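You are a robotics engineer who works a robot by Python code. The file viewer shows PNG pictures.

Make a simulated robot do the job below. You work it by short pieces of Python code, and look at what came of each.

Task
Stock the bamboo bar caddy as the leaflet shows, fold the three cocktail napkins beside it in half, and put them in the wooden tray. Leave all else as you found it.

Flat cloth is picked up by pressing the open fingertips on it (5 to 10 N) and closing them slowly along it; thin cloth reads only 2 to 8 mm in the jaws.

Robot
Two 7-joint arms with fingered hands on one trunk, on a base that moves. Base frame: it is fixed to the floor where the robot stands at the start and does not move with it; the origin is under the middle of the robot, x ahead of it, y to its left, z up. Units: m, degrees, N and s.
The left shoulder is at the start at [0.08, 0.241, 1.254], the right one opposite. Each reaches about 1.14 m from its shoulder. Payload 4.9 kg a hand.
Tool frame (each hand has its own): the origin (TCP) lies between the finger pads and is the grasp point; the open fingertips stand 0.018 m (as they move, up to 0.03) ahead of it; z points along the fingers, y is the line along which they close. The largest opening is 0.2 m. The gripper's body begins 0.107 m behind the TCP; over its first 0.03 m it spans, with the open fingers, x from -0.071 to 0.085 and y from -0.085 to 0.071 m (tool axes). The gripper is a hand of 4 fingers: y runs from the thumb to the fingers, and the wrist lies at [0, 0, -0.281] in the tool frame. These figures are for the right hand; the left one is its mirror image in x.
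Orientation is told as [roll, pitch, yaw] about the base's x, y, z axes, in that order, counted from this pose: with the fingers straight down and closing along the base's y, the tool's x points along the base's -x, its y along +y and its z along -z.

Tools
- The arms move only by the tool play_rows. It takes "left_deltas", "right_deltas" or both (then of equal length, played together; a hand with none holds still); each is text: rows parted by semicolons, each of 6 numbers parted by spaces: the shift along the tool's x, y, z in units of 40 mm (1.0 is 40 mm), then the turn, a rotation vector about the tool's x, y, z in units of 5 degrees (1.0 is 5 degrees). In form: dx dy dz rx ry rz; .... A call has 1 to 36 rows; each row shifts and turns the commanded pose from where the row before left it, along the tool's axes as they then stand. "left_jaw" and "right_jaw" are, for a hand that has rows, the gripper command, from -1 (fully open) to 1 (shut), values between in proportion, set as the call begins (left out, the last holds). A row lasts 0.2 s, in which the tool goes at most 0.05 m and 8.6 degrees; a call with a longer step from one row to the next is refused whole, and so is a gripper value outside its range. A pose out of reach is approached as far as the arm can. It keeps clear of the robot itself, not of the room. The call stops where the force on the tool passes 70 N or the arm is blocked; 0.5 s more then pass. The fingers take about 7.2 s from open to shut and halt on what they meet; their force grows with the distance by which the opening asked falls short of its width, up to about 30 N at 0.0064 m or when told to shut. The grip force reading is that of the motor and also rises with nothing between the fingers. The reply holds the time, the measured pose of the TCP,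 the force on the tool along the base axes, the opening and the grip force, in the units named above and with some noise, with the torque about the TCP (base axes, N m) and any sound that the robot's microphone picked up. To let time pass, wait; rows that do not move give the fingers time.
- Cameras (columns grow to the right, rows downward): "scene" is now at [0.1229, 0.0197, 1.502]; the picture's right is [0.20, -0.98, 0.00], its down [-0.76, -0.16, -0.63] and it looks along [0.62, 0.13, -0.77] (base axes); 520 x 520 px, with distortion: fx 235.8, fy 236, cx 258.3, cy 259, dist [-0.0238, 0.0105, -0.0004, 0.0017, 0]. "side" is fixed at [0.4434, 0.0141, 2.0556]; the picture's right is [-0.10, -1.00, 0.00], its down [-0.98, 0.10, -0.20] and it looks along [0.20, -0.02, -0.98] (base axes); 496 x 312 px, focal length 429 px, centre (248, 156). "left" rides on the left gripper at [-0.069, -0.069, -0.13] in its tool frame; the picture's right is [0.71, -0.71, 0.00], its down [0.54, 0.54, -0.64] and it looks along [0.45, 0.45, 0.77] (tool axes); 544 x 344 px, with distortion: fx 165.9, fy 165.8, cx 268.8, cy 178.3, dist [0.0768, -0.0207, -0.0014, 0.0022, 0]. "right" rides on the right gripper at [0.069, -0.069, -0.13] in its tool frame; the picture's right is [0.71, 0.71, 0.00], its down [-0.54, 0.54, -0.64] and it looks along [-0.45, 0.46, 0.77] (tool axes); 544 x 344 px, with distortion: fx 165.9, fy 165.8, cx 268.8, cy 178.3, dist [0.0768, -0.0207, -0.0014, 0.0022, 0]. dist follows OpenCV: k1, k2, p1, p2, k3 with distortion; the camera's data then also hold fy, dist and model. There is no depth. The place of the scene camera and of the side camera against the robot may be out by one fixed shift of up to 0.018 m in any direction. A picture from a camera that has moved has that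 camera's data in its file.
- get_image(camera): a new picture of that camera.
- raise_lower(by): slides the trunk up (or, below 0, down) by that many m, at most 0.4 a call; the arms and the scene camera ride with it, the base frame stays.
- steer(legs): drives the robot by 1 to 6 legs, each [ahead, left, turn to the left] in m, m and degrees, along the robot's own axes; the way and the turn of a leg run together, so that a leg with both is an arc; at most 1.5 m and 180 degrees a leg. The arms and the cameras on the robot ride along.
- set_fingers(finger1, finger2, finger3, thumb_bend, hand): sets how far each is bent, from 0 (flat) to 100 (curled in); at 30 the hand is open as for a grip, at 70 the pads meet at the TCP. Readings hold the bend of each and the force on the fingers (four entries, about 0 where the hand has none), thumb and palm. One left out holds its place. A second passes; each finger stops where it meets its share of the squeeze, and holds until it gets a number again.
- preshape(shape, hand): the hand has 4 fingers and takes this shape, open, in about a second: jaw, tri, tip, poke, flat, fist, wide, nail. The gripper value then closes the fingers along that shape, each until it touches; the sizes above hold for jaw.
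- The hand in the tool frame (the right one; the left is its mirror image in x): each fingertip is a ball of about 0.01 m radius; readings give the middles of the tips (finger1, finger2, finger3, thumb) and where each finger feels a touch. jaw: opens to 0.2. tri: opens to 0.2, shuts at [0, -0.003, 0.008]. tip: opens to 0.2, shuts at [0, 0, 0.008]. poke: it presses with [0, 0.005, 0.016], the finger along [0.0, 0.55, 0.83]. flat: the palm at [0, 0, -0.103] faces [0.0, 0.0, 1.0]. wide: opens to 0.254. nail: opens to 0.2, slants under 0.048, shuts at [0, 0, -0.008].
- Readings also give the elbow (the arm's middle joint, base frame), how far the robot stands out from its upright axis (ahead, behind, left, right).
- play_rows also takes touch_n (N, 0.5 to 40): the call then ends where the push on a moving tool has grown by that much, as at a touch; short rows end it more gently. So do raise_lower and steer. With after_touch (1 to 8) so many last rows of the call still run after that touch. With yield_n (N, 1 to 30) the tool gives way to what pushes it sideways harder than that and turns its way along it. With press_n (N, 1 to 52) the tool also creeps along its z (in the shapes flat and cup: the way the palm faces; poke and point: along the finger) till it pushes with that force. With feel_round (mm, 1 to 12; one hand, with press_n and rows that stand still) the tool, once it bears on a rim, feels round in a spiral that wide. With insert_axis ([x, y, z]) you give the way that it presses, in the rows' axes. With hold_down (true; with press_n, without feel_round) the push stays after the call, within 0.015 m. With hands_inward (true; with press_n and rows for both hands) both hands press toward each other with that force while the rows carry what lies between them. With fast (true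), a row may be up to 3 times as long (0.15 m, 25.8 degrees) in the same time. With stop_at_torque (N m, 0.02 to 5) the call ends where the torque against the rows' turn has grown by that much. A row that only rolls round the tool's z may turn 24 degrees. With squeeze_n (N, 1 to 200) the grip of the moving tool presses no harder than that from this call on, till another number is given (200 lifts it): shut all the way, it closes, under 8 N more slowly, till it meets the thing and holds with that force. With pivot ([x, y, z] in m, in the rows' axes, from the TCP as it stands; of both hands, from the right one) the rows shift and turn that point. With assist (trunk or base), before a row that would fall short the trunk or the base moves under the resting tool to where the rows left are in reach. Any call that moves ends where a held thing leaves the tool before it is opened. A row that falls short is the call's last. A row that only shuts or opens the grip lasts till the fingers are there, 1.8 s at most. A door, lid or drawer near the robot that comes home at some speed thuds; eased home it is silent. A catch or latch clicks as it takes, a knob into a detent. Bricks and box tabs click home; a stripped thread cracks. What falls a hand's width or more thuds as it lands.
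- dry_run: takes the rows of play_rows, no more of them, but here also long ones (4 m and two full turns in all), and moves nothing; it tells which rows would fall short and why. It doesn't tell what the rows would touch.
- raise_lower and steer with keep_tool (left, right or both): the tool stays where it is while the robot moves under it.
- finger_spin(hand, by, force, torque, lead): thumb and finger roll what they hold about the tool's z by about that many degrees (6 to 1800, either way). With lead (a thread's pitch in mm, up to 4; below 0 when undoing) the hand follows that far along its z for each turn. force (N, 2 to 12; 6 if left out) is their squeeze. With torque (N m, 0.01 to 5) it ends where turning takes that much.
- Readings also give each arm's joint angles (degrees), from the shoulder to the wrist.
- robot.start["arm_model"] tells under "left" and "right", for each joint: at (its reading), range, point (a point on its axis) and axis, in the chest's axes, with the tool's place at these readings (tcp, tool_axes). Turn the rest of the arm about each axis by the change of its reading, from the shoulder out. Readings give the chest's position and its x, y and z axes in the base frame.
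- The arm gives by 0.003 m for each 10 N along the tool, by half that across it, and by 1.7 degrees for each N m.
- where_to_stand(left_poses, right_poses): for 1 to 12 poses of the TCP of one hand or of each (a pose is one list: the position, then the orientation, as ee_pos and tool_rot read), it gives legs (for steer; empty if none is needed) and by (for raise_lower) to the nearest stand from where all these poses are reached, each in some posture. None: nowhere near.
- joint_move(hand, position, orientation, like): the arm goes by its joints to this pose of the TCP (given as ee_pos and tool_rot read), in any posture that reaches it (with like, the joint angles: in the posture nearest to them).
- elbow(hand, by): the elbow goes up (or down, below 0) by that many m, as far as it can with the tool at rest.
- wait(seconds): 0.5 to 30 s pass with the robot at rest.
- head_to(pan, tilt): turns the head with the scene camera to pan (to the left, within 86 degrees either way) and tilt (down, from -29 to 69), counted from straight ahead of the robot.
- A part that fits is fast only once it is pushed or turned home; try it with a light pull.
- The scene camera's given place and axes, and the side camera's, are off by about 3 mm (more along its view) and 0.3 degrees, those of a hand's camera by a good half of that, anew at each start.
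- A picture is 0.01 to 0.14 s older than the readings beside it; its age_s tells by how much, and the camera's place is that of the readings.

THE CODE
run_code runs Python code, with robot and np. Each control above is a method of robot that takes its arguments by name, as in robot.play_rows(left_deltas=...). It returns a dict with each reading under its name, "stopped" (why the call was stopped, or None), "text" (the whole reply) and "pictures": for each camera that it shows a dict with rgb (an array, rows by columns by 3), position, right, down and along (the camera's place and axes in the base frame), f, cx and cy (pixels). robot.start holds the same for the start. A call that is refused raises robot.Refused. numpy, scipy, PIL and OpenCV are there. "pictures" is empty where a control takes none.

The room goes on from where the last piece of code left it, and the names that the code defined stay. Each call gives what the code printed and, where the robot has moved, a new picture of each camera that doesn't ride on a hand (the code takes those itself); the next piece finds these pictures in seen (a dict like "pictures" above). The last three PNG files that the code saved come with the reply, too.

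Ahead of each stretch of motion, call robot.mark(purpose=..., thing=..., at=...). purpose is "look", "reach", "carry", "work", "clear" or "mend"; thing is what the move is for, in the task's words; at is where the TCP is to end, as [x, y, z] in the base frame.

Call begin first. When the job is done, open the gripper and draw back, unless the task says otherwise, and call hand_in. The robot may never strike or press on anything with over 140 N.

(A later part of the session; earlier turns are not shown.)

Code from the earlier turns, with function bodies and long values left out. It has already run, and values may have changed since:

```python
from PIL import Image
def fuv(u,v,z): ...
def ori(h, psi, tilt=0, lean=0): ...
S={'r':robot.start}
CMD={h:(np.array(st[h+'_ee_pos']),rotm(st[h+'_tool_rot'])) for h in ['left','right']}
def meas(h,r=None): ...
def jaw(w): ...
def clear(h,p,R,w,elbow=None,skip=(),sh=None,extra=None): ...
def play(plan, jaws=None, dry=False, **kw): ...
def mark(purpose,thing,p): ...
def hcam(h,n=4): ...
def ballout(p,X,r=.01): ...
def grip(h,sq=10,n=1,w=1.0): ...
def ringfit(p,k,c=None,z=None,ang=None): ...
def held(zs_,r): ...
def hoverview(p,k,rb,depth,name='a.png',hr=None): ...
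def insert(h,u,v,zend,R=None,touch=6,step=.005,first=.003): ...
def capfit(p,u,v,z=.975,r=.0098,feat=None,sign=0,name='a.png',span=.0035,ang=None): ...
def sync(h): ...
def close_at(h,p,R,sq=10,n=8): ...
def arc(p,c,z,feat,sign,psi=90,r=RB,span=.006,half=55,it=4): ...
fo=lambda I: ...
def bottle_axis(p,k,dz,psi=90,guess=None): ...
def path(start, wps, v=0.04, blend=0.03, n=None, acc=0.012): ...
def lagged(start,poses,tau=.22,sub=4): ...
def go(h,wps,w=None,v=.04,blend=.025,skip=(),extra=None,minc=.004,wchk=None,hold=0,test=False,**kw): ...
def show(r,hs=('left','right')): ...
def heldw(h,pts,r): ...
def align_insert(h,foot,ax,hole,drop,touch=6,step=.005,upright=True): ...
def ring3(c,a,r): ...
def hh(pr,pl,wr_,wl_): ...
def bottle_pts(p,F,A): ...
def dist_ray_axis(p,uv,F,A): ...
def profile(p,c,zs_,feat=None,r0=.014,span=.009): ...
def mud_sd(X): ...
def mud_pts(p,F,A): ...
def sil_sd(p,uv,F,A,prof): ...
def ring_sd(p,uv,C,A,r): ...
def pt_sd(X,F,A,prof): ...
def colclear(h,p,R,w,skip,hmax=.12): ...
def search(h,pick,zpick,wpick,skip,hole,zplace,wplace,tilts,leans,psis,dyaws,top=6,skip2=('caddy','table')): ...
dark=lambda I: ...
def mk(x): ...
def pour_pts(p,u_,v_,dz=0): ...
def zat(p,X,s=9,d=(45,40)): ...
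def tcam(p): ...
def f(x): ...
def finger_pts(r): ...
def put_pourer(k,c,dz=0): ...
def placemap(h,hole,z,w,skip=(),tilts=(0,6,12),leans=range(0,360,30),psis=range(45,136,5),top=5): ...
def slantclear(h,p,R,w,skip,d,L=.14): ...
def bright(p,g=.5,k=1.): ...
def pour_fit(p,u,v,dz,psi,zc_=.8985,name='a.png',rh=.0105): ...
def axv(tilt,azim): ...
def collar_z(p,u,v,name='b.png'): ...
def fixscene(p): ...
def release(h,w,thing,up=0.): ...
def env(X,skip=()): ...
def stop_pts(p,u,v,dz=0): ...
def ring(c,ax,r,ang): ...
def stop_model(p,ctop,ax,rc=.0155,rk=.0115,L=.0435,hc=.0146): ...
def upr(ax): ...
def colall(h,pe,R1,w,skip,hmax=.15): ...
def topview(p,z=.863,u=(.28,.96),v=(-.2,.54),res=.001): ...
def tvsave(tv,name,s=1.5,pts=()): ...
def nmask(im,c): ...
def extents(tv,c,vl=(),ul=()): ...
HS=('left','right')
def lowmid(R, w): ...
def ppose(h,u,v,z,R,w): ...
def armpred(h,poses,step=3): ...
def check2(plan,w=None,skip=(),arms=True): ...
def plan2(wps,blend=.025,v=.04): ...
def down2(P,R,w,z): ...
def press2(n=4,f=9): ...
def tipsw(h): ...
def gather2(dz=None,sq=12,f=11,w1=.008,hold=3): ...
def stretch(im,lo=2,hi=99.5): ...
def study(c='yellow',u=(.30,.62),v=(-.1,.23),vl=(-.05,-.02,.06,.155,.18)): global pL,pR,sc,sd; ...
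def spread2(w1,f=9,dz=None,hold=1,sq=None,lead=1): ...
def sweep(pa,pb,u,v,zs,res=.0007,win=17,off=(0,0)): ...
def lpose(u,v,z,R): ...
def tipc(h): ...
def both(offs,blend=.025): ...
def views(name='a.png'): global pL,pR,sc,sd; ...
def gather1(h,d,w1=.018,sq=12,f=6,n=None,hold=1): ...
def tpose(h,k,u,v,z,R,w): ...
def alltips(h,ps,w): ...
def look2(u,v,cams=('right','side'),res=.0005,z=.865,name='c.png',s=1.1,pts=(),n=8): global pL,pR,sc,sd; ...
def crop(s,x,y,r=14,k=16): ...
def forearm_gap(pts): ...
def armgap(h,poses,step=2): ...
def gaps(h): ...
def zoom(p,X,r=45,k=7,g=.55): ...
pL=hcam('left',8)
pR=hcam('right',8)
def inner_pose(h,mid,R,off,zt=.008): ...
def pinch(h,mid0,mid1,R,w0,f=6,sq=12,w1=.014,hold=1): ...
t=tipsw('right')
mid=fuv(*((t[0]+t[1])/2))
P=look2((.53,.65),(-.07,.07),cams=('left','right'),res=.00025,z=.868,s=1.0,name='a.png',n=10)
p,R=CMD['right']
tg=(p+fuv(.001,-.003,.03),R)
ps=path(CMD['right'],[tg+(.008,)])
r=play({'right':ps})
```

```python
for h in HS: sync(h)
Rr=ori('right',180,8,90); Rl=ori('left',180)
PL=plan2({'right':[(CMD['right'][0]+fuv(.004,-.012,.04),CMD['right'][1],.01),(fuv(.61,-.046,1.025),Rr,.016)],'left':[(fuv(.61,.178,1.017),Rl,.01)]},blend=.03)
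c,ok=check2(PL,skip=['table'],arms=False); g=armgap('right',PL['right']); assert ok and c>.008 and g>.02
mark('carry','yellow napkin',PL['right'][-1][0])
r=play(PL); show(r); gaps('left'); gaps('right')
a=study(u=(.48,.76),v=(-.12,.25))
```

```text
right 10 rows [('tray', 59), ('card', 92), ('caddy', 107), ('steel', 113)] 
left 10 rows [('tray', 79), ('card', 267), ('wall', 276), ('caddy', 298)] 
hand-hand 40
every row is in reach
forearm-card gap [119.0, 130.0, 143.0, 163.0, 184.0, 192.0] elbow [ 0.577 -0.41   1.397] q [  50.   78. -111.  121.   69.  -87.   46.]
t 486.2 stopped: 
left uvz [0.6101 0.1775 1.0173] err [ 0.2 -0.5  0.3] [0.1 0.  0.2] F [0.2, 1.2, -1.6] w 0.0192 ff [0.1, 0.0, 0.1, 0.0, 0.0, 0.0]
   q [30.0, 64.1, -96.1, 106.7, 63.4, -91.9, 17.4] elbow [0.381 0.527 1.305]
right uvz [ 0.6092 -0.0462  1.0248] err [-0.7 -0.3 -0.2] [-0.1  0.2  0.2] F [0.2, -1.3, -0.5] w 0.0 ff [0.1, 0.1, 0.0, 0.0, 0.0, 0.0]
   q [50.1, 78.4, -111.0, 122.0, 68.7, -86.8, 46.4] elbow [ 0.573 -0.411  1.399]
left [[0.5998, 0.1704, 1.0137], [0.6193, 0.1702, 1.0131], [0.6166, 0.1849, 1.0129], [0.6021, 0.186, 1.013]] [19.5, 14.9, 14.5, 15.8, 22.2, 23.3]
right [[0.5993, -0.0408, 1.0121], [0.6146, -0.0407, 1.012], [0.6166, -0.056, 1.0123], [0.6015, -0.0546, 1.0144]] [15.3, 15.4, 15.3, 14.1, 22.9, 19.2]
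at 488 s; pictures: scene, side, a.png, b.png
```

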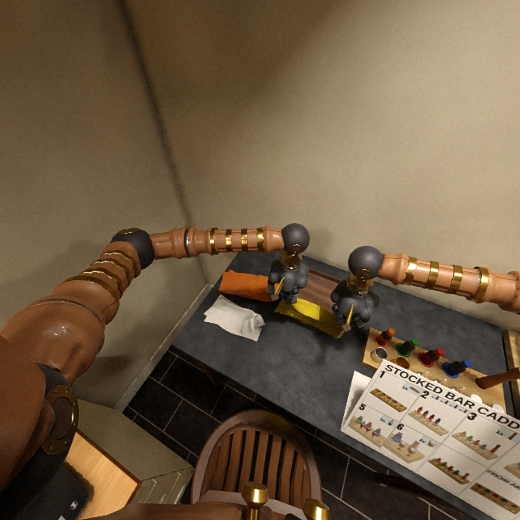

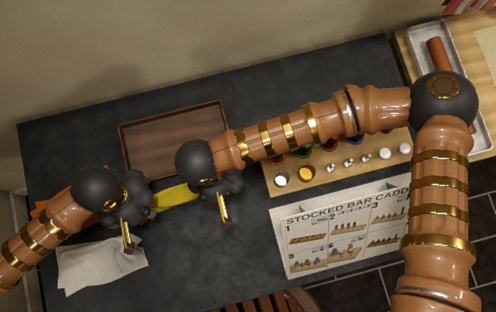

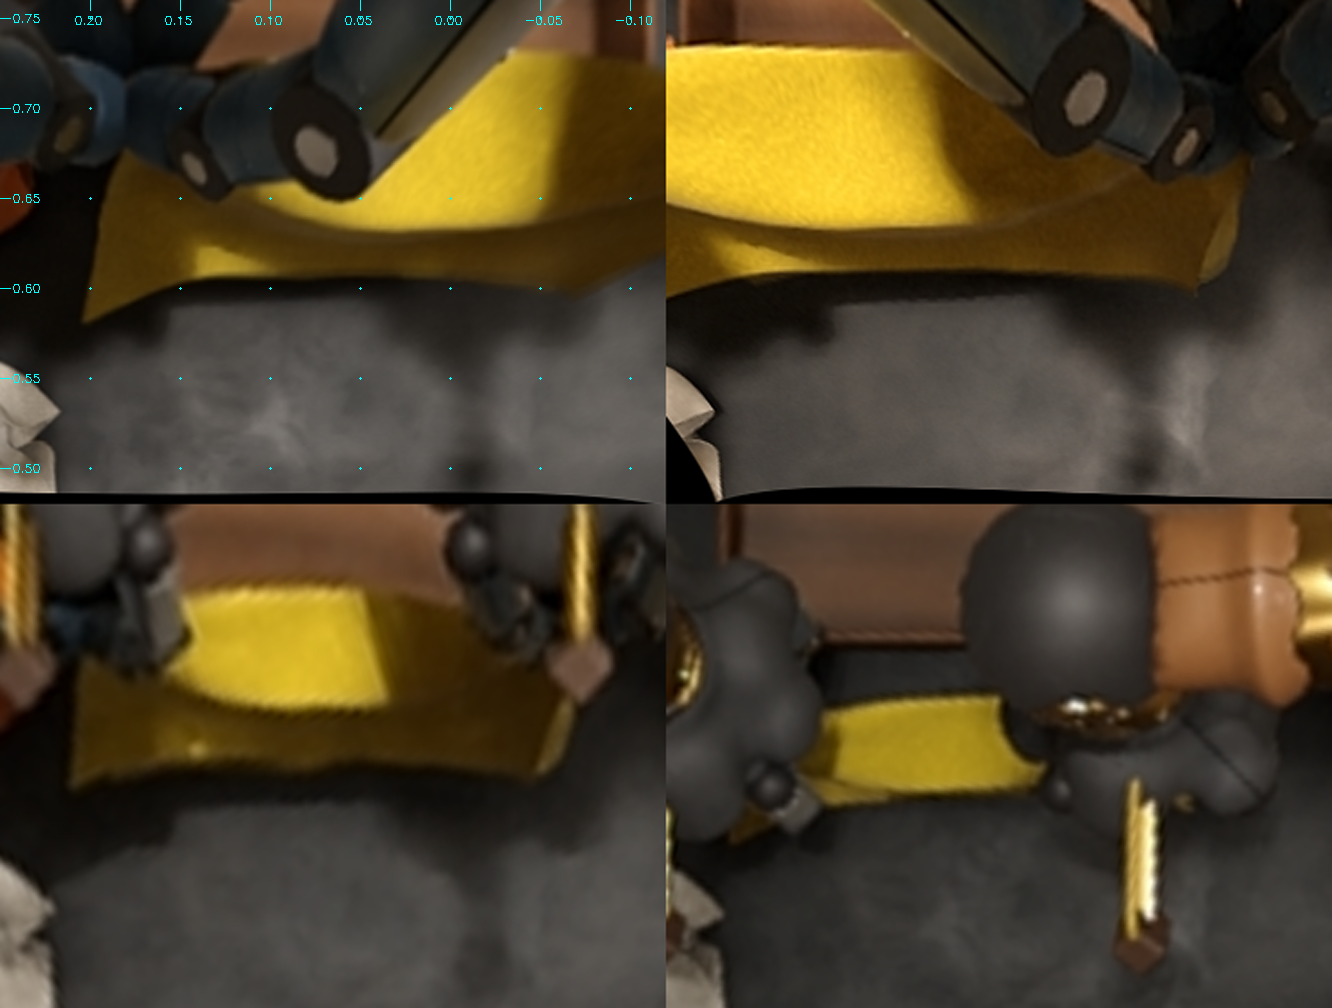

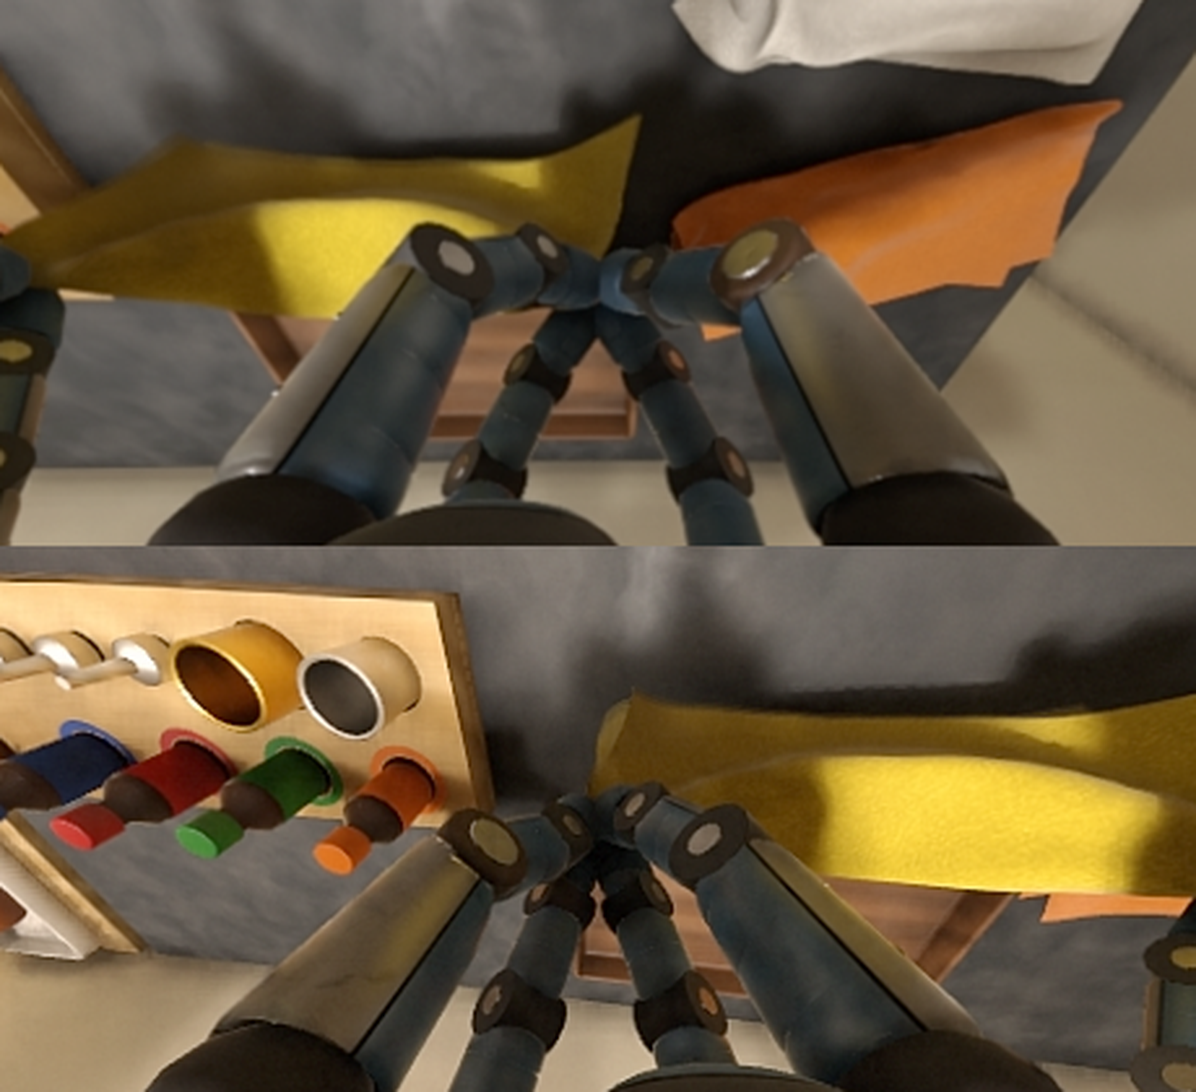

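```python
def tray_plan(vl,vr,zl,zr,prof,Rl,Rr,dul=0,dur=0):
    # zl, zr: height of each TCP over its fingertips
    for h in HS: sync(h)
    return plan2({'left':[(fuv(u+dul,vl,z+zl),Rl,s) for u,z,s in prof],'right':[(fuv(u+dur,vr,z+zr),Rr,s) for u,z,s in prof]},blend=.03)
prof=[(.66,.985,.018),(.70,.951,.018),(.75,.929,.016),(.80,.916,.014),(.819,.906,.01)]
PL=tray_plan(.169,-.053,.004,.0128,prof,Rl,Rr,0,.002)
c,ok=check2(PL,skip=['table']); g=armgap('right',PL['right']); 
if ok and c>.003 and g>.02:
    mark('carry','yellow napkin',PL['right'][-1][0])
    r=play(PL); show(r); gaps('left'); gaps('right')
    a=study(u=(.62,.90),v=(-.12,.25))
```

```text
left 16 rows [('tray', 3), ('wall', 67), ('card', 266), ('caddy', 271)] (array([  3.,  64., -88.,  49.,  69., -75., -12.]), array([0.468, 0.354, 1.312]), [('tray', -3), ('wall', 67), ('caddy', 265)])
right 16 rows [('tray', 11), ('wall', 65), ('orange_c', 90), ('caddy', 90)] (array([  38.,   73., -109.,   78.,   72.,  -76.,   17.]), array([ 0.601, -0.327,  1.357]), [('tray', 1), ('wall', 65), ('orange_c', 78)])
hand-hand 64
every row is in reach
forearm-card gap [192.0, 196.0, 199.0, 204.0, 208.0, 208.0, 207.0, 206.0, 204.0] elbow [ 0.601 -0.327  1.357] q [  38.   73. -109.   78.   72.  -76.   17.]
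at 488 s; pictures: scene, side
```

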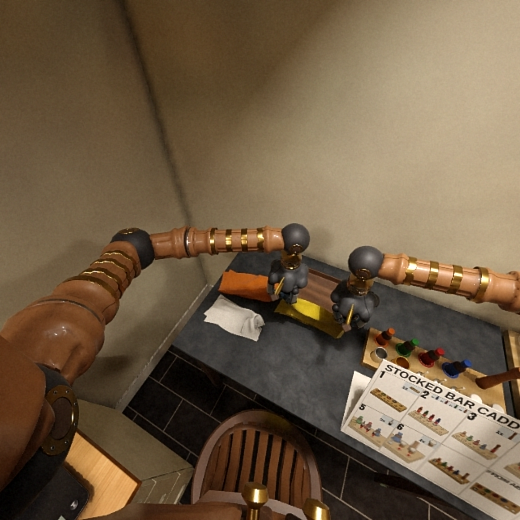

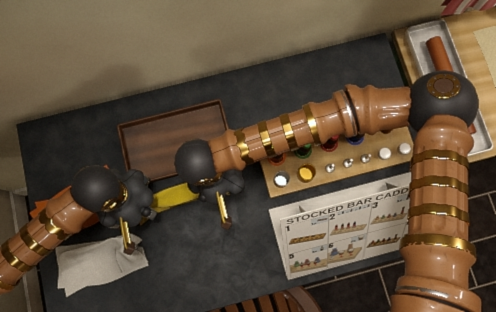

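```python
prof=[(.66,.985,.018),(.70,.951,.018),(.75,.929,.016),(.795,.919,.014),(.817,.913,.01)]
PL=tray_plan(.169,-.053,.004,.0128,prof,Rl,Rr,0,.002)
c,ok=check2(PL,skip=['table']); g=armgap('right',PL['right']); assert ok and c>.006 and g>.02
mark('carry','yellow napkin',PL['right'][-1][0])
r=play(PL); show(r); gaps('left'); gaps('right')
a=study(u=(.62,.90),v=(-.12,.25))
```

```text
left 16 rows [('tray', 9), ('wall', 69), ('card', 266), ('caddy', 271)] (array([  4.,  65., -88.,  51.,  69., -76., -11.]), array([0.468, 0.36 , 1.314]), [('tray', 4), ('wall', 69), ('caddy', 266)])
right 16 rows [('tray', 16), ('wall', 67), ('orange_c', 90), ('caddy', 90)] (array([  39.,   73., -109.,   80.,   72.,  -76.,   18.]), array([ 0.601, -0.33 ,  1.361]), [('tray', 9), ('wall', 67), ('orange_c', 78)])
hand-hand 64
every row is in reach
forearm-card gap [192.0, 196.0, 199.0, 204.0, 208.0, 208.0, 208.0, 208.0, 208.0] elbow [ 0.601 -0.33   1.361] q [  39.   73. -109.   80.   72.  -76.   18.]
t 491.7 stopped: 
left uvz [0.8177 0.1699 0.9176] err [0.6 1.  0.6] [-0.3  0.  -0.3] F [-1.2, 0.7, -0.6] w 0.0192 ff [0.1, 0.1, 0.0, 0.0, 0.0, 0.0]
   q [4.8, 64.2, -87.2, 53.5, 67.1, -76.5, -9.1] elbow [0.463 0.371 1.311]
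right uvz [ 0.8193 -0.0524  0.925 ] err [ 0.2  0.7 -0.8] [ 0.  -0.2 -0.1] F [0.2, 0.0, 1.9] w 0.0 ff [0.1, 0.0, 0.0, 0.1, 0.0, 0.0]
   q [39.4, 73.7, -109.4, 81.1, 71.5, -76.0, 18.5] elbow [ 0.599 -0.332  1.365]
left [[0.8075, 0.1627, 0.914], [0.827, 0.1627, 0.9135], [0.8241, 0.1774, 0.9132], [0.8096, 0.1783, 0.9132]] [19.5, 14.9, 14.5, 15.8, 22.2, 23.3]
right [[0.8094, -0.0471, 0.9122], [0.8246, -0.048, 0.9108], [0.8267, -0.0621, 0.9126], [0.8123, -0.0605, 0.9154]] [15.3, 14.4, 14.8, 14.1, 22.9, 18.1]
at 492 s; pictures: scene, side, a.png, b.png
```

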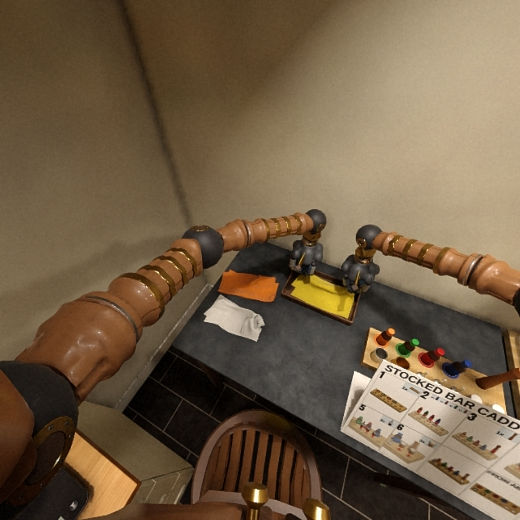

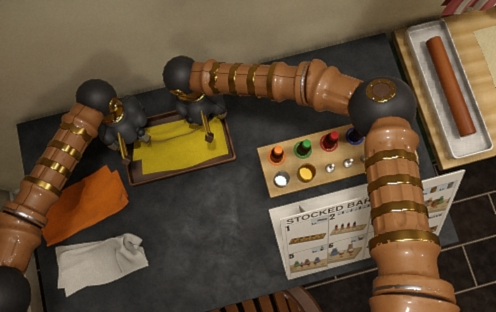

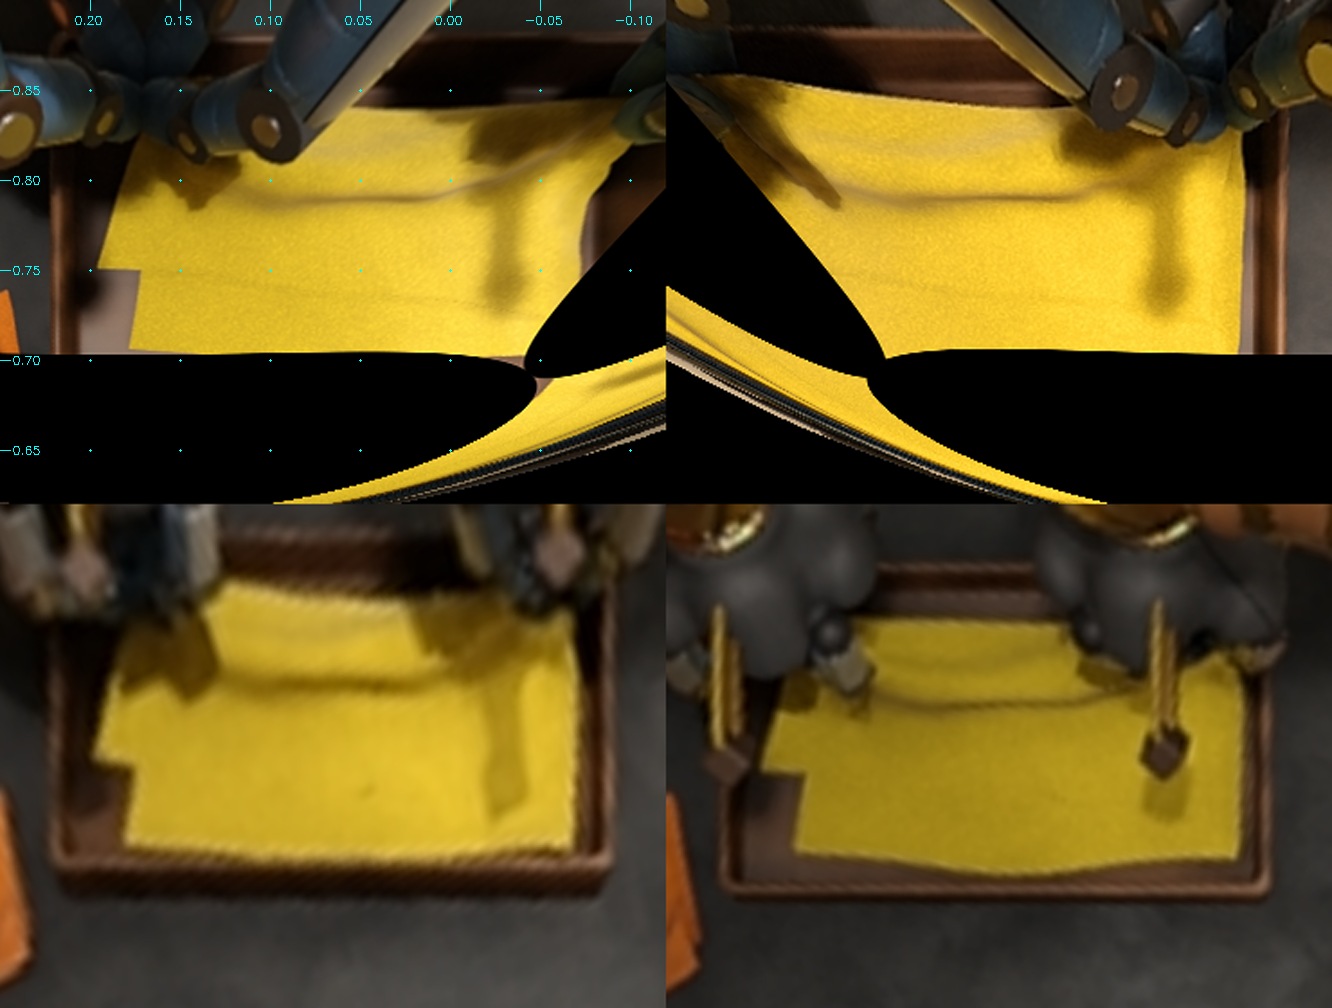

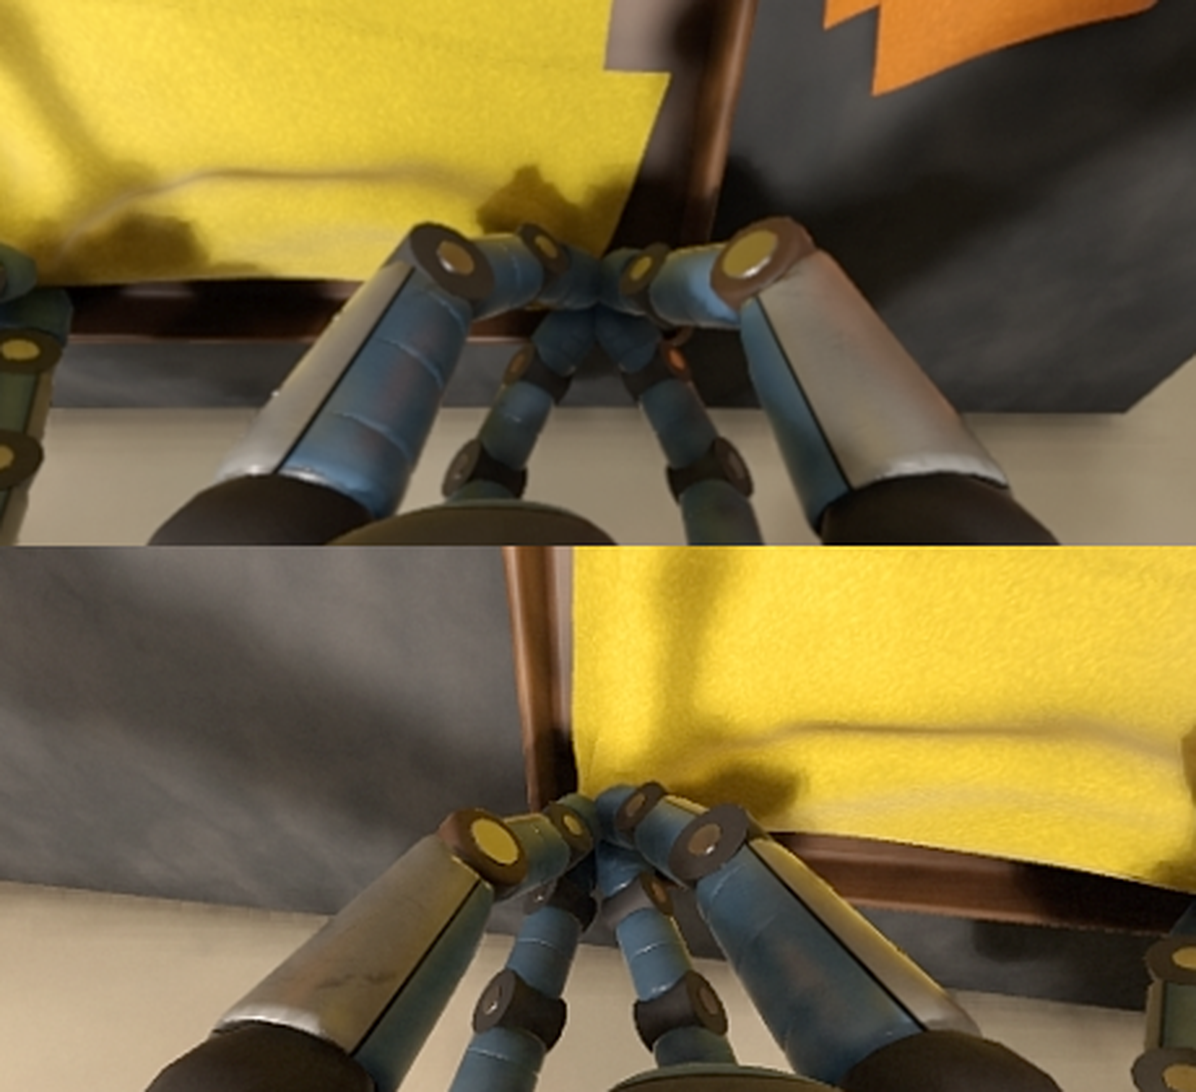

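```python
for h in HS: sync(h)
P0={h:CMD[h] for h in HS}
PL=plan2({h:[(P0[h][0]+fuv(0,0,.006),P0[h][1],.0014),(P0[h][0]+fuv(-.012,0,.04),P0[h][1],.012)] for h in HS},blend=.003); print(len(PL['left']))
c,ok=check2(PL,{h:.045 for h in HS},skip=['table'],arms=False); assert ok and c>.004
mark('clear','yellow napkin',PL['right'][-1][0])
r=play(PL,{h:jaw(.045) for h in HS}); show(r)
a=study(u=(.62,.90),v=(-.12,.25))
_=look2((.68,.87),(-.09,.22),cams=('left','right'),res=.0005,z=.87,s=1.0)
```

```text
8
left 8 rows [('tray', 7), ('wall', 69), ('caddy', 272), ('orange', 300)] 
right 8 rows [('tray', 15), ('wall', 67), ('caddy', 115), ('orange_c', 121)] 
hand-hand 64
every row is in reach
t 493.7 stopped: 
left uvz [0.805  0.1698 0.9582] err [-0.7 -0.3  0.6] [-0.1  0.1  0. ] F [-2.1, 0.5, -1.0] w 0.0444 ff [0.1, 0.0, 0.0, 0.1, 0.0, 0.1]
   q [8.8, 66.2, -88.2, 62.3, 67.6, -80.1, -4.8] elbow [0.461 0.401 1.325]
right uvz [ 0.8076 -0.0531  0.9652] err [ 0.4 -0.7  0.2] [-0.  -0.1  0. ] F [1.3, -2.1, 0.5] w 0.0442 ff [0.1, 0.1, 0.0, 0.1, 0.0, 0.0]
   q [41.6, 76.0, -107.8, 87.0, 72.2, -79.2, 20.8] elbow [ 0.598 -0.349  1.384]
at 494 s; pictures: scene, side, a.png, b.png, c.png
```

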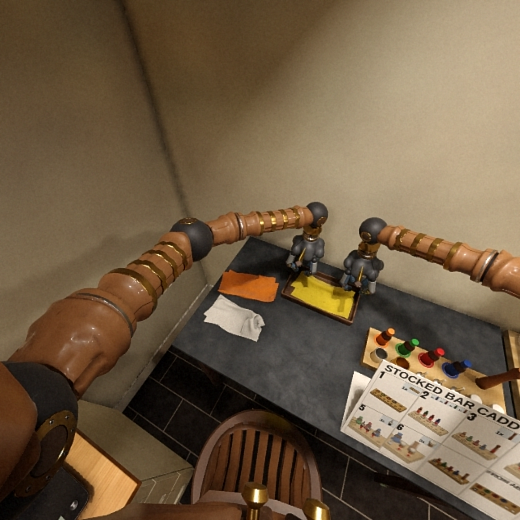

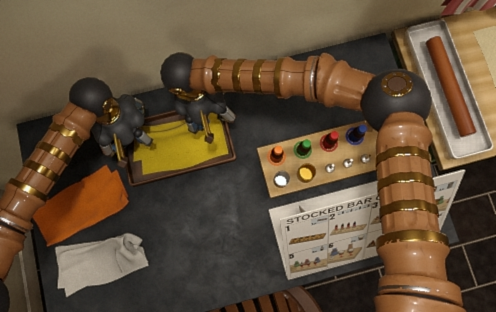

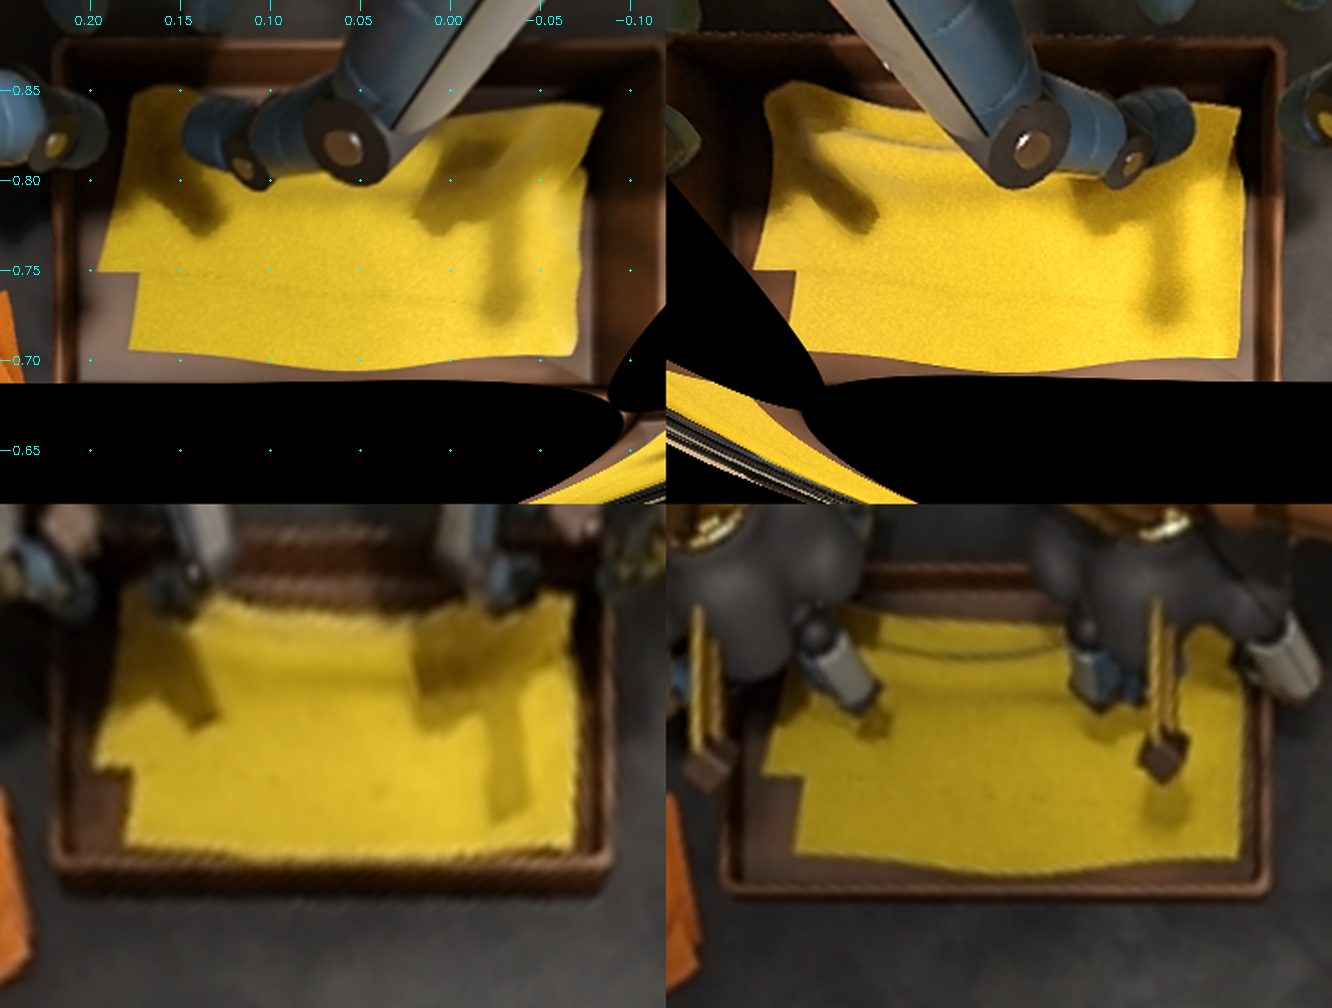

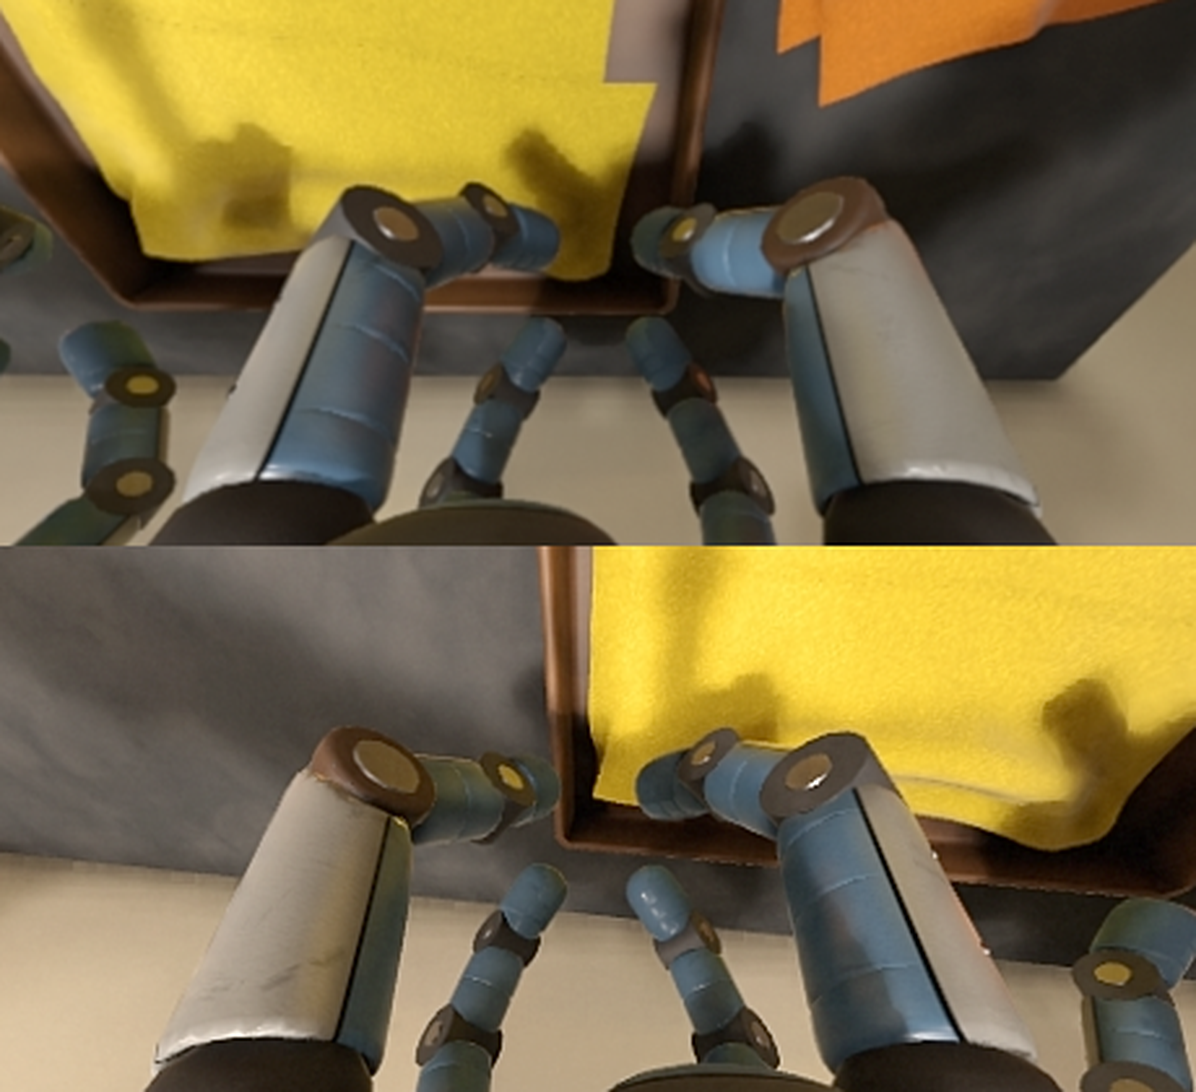

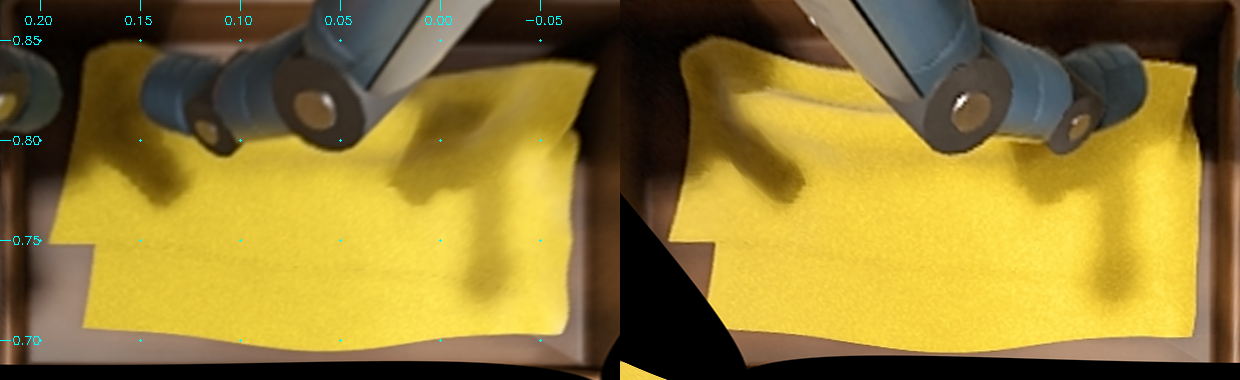

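```python
import inspect
P=look2((.62,.92),(-.13,.27),cams=('left','right','scene','side'),res=.0008,z=.872,name='a.png',s=1.5)
P2=look2((.40,.90),(.15,.54),cams=('side','scene'),res=.0007,z=.864,name='b.png',s=1.3)
im=Image.fromarray(np.vstack([bright(P[c],.8)['rgb'] for c in ('left','right')])); im.resize((int(im.width*2),int(im.height*2)),Image.LANCZOS).save('c.png')
show(S['r'])
```

```text
t 493.7 stopped: 
left uvz [0.805  0.1698 0.9582] err [-0.7 -0.3  0.6] [-0.1  0.1  0. ] F [-2.1, 0.5, -1.0] w 0.0444 ff [0.1, 0.0, 0.0, 0.1, 0.0, 0.1]
   q [8.8, 66.2, -88.2, 62.3, 67.6, -80.1, -4.8] elbow [0.461 0.401 1.325]
right uvz [ 0.8076 -0.0531  0.9652] err [ 0.4 -0.7  0.2] [-0.  -0.1  0. ] F [1.3, -2.1, 0.5] w 0.0442 ff [0.1, 0.1, 0.0, 0.1, 0.0, 0.0]
   q [41.6, 76.0, -107.8, 87.0, 72.2, -79.2, 20.8] elbow [ 0.598 -0.349  1.384]
at 494 s; pictures: a.png, b.png, c.png
```

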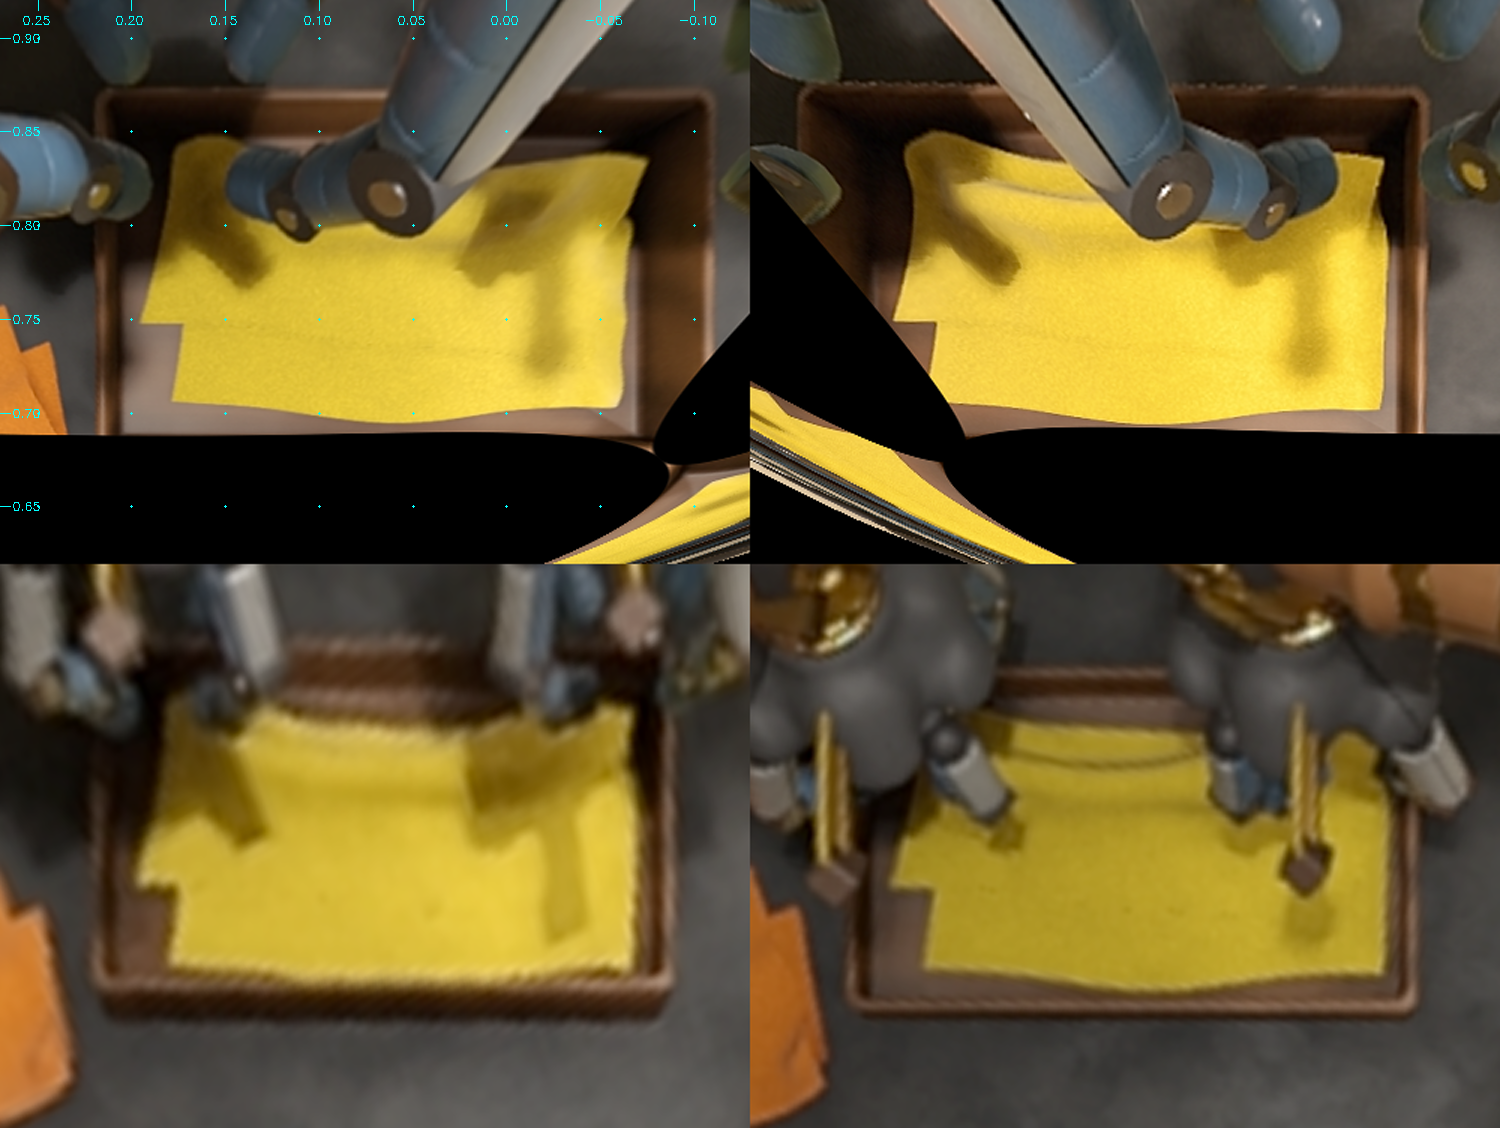

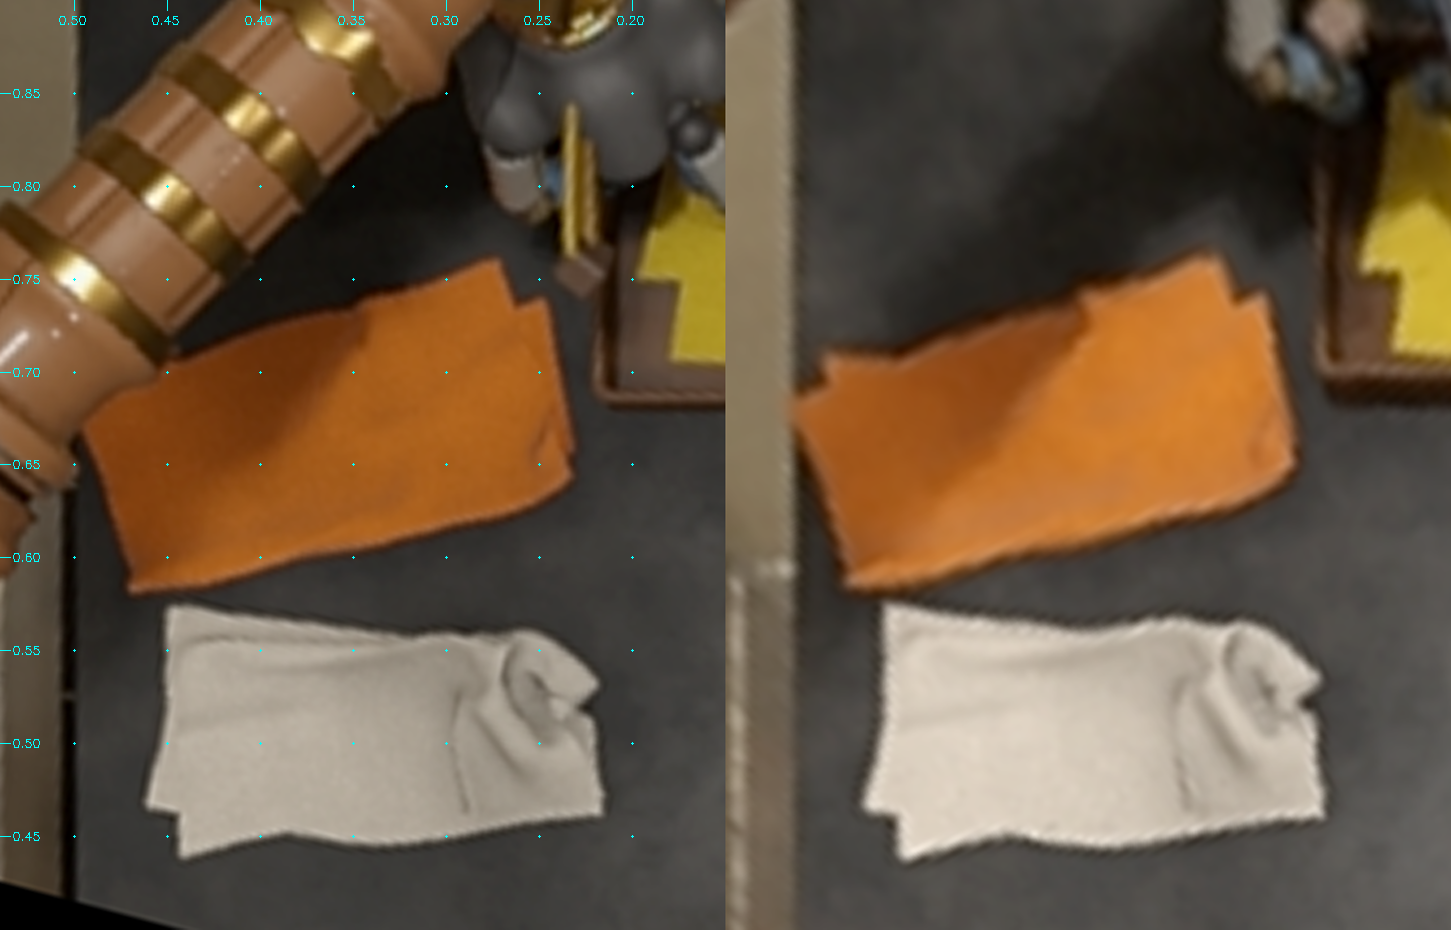

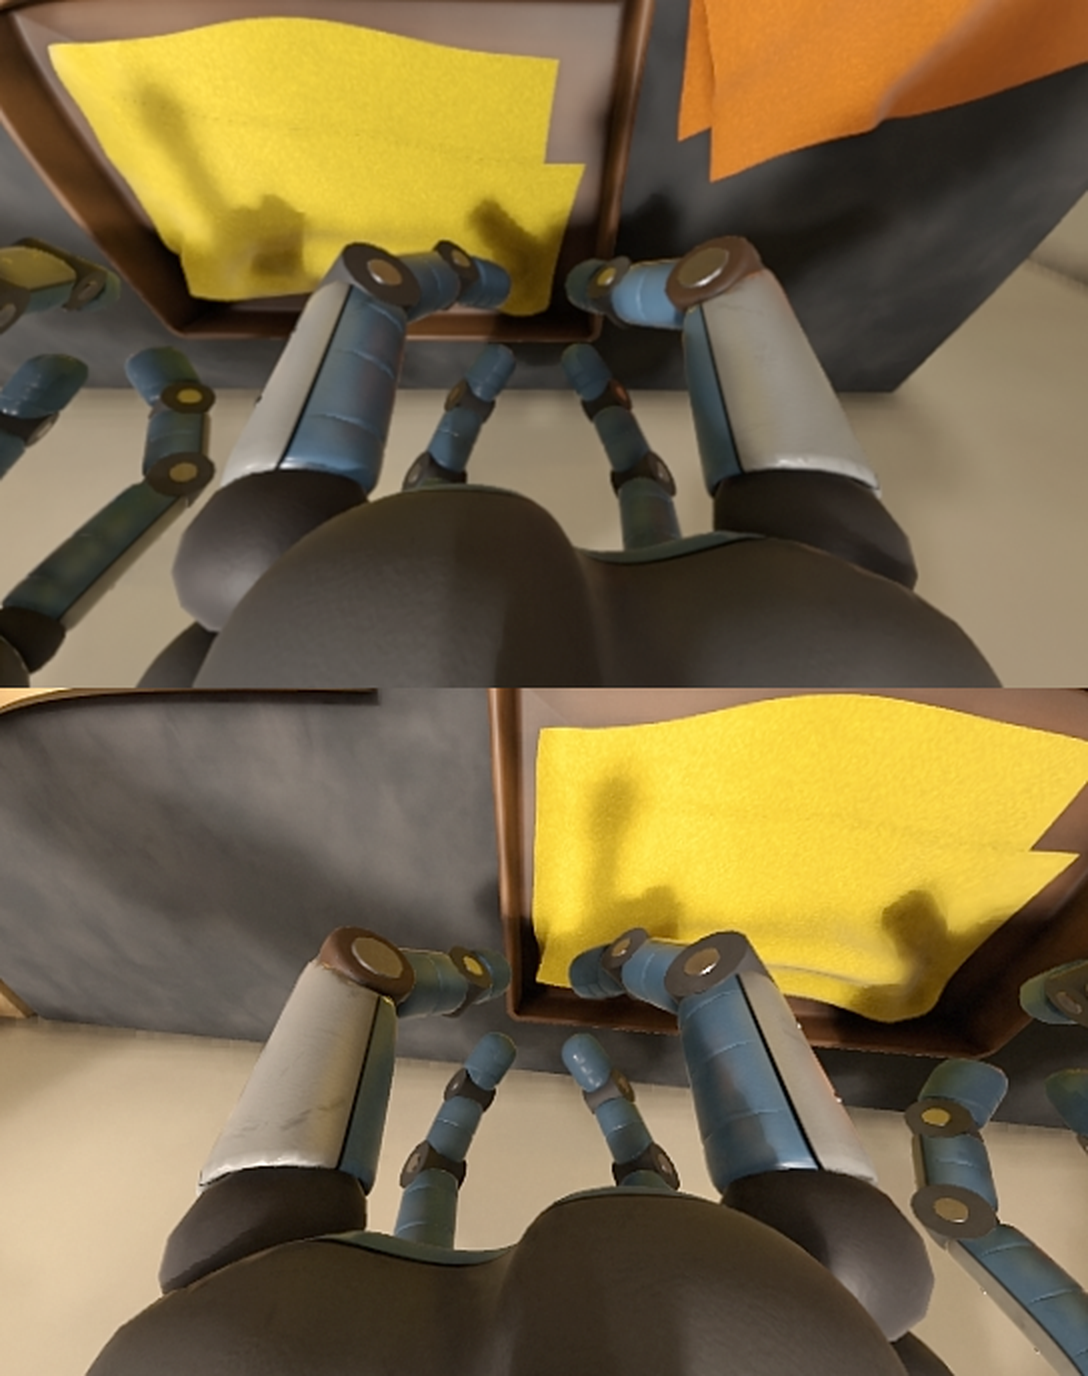

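```python
w=.044
Rl=ori('left',180,9,180); Rr=ori('right',180,12,135)
pl=tpose('left',0,.768,.112,.886,Rl,w); pr=tpose('right',0,.753,-.005,.886,Rr,w)
print(alltips('left',pl,w)); print(alltips('right',pr,w))
PL=plan2({'left':[(pl[0]+fuv(.004,0,.025),Rl,.03),(pl[0],Rl,.01)],'right':[(pr[0]+fuv(.004,0,.025),Rr,.03),(pr[0],Rr,.01)]},blend=.02)
print(check2(PL,skip=['table'])); print(armgap('right',PL['right']))
for d in (0,-.035):
    print({k:round(v*1e3) for k,v in clear('left',pl[0]+fuv(d,0,-.005),Rl,w,skip=['table']).items() if v<.05},{k:round(v*1e3) for k,v in clear('right',pr[0]+fuv(d*.7,0,-.005),Rr,w,skip=['table']).items() if v<.05})
```

```text
[[0.768  0.112  0.886 ]
 [0.8127 0.112  0.8931]
 [0.8127 0.1573 0.8931]
 [0.768  0.1573 0.886 ]]
[[ 0.753  -0.005   0.886 ]
 [ 0.7978 -0.0045  0.8927]
 [ 0.7973 -0.0493  0.8993]
 [ 0.7525 -0.0498  0.8927]]
left 6 rows [('tray', 17), ('wall', 82), ('caddy', 223), ('orange', 255)] (array([ 10.,  61., -93.,  68.,  57., -71.,   3.]), array([0.444, 0.397, 1.286]), [('tray', 18), ('wall', 89), ('caddy', 225)])
right 6 rows [('tray', 10), ('wall', 79), ('caddy', 81), ('orange', 106)] (array([  40.,   71., -114.,   91.,   58.,  -74.,   33.]), array([ 0.592, -0.338,  1.342]), [('tray', 11), ('caddy', 83), ('wall', 90)])
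hand-hand 4
every row is in reach
(np.float64(0.004189888723354893), True)
forearm-card gap [221.0, 200.0, 188.0, 183.0] elbow [ 0.593 -0.338  1.342] q [  40.   71. -114.   91.   58.  -74.   33.]
0.18284577339414354
{'tray': 15} {'tray': 8}
{'tray': 16} {'tray': 8}
at 494 s; pictures: scene, side
```

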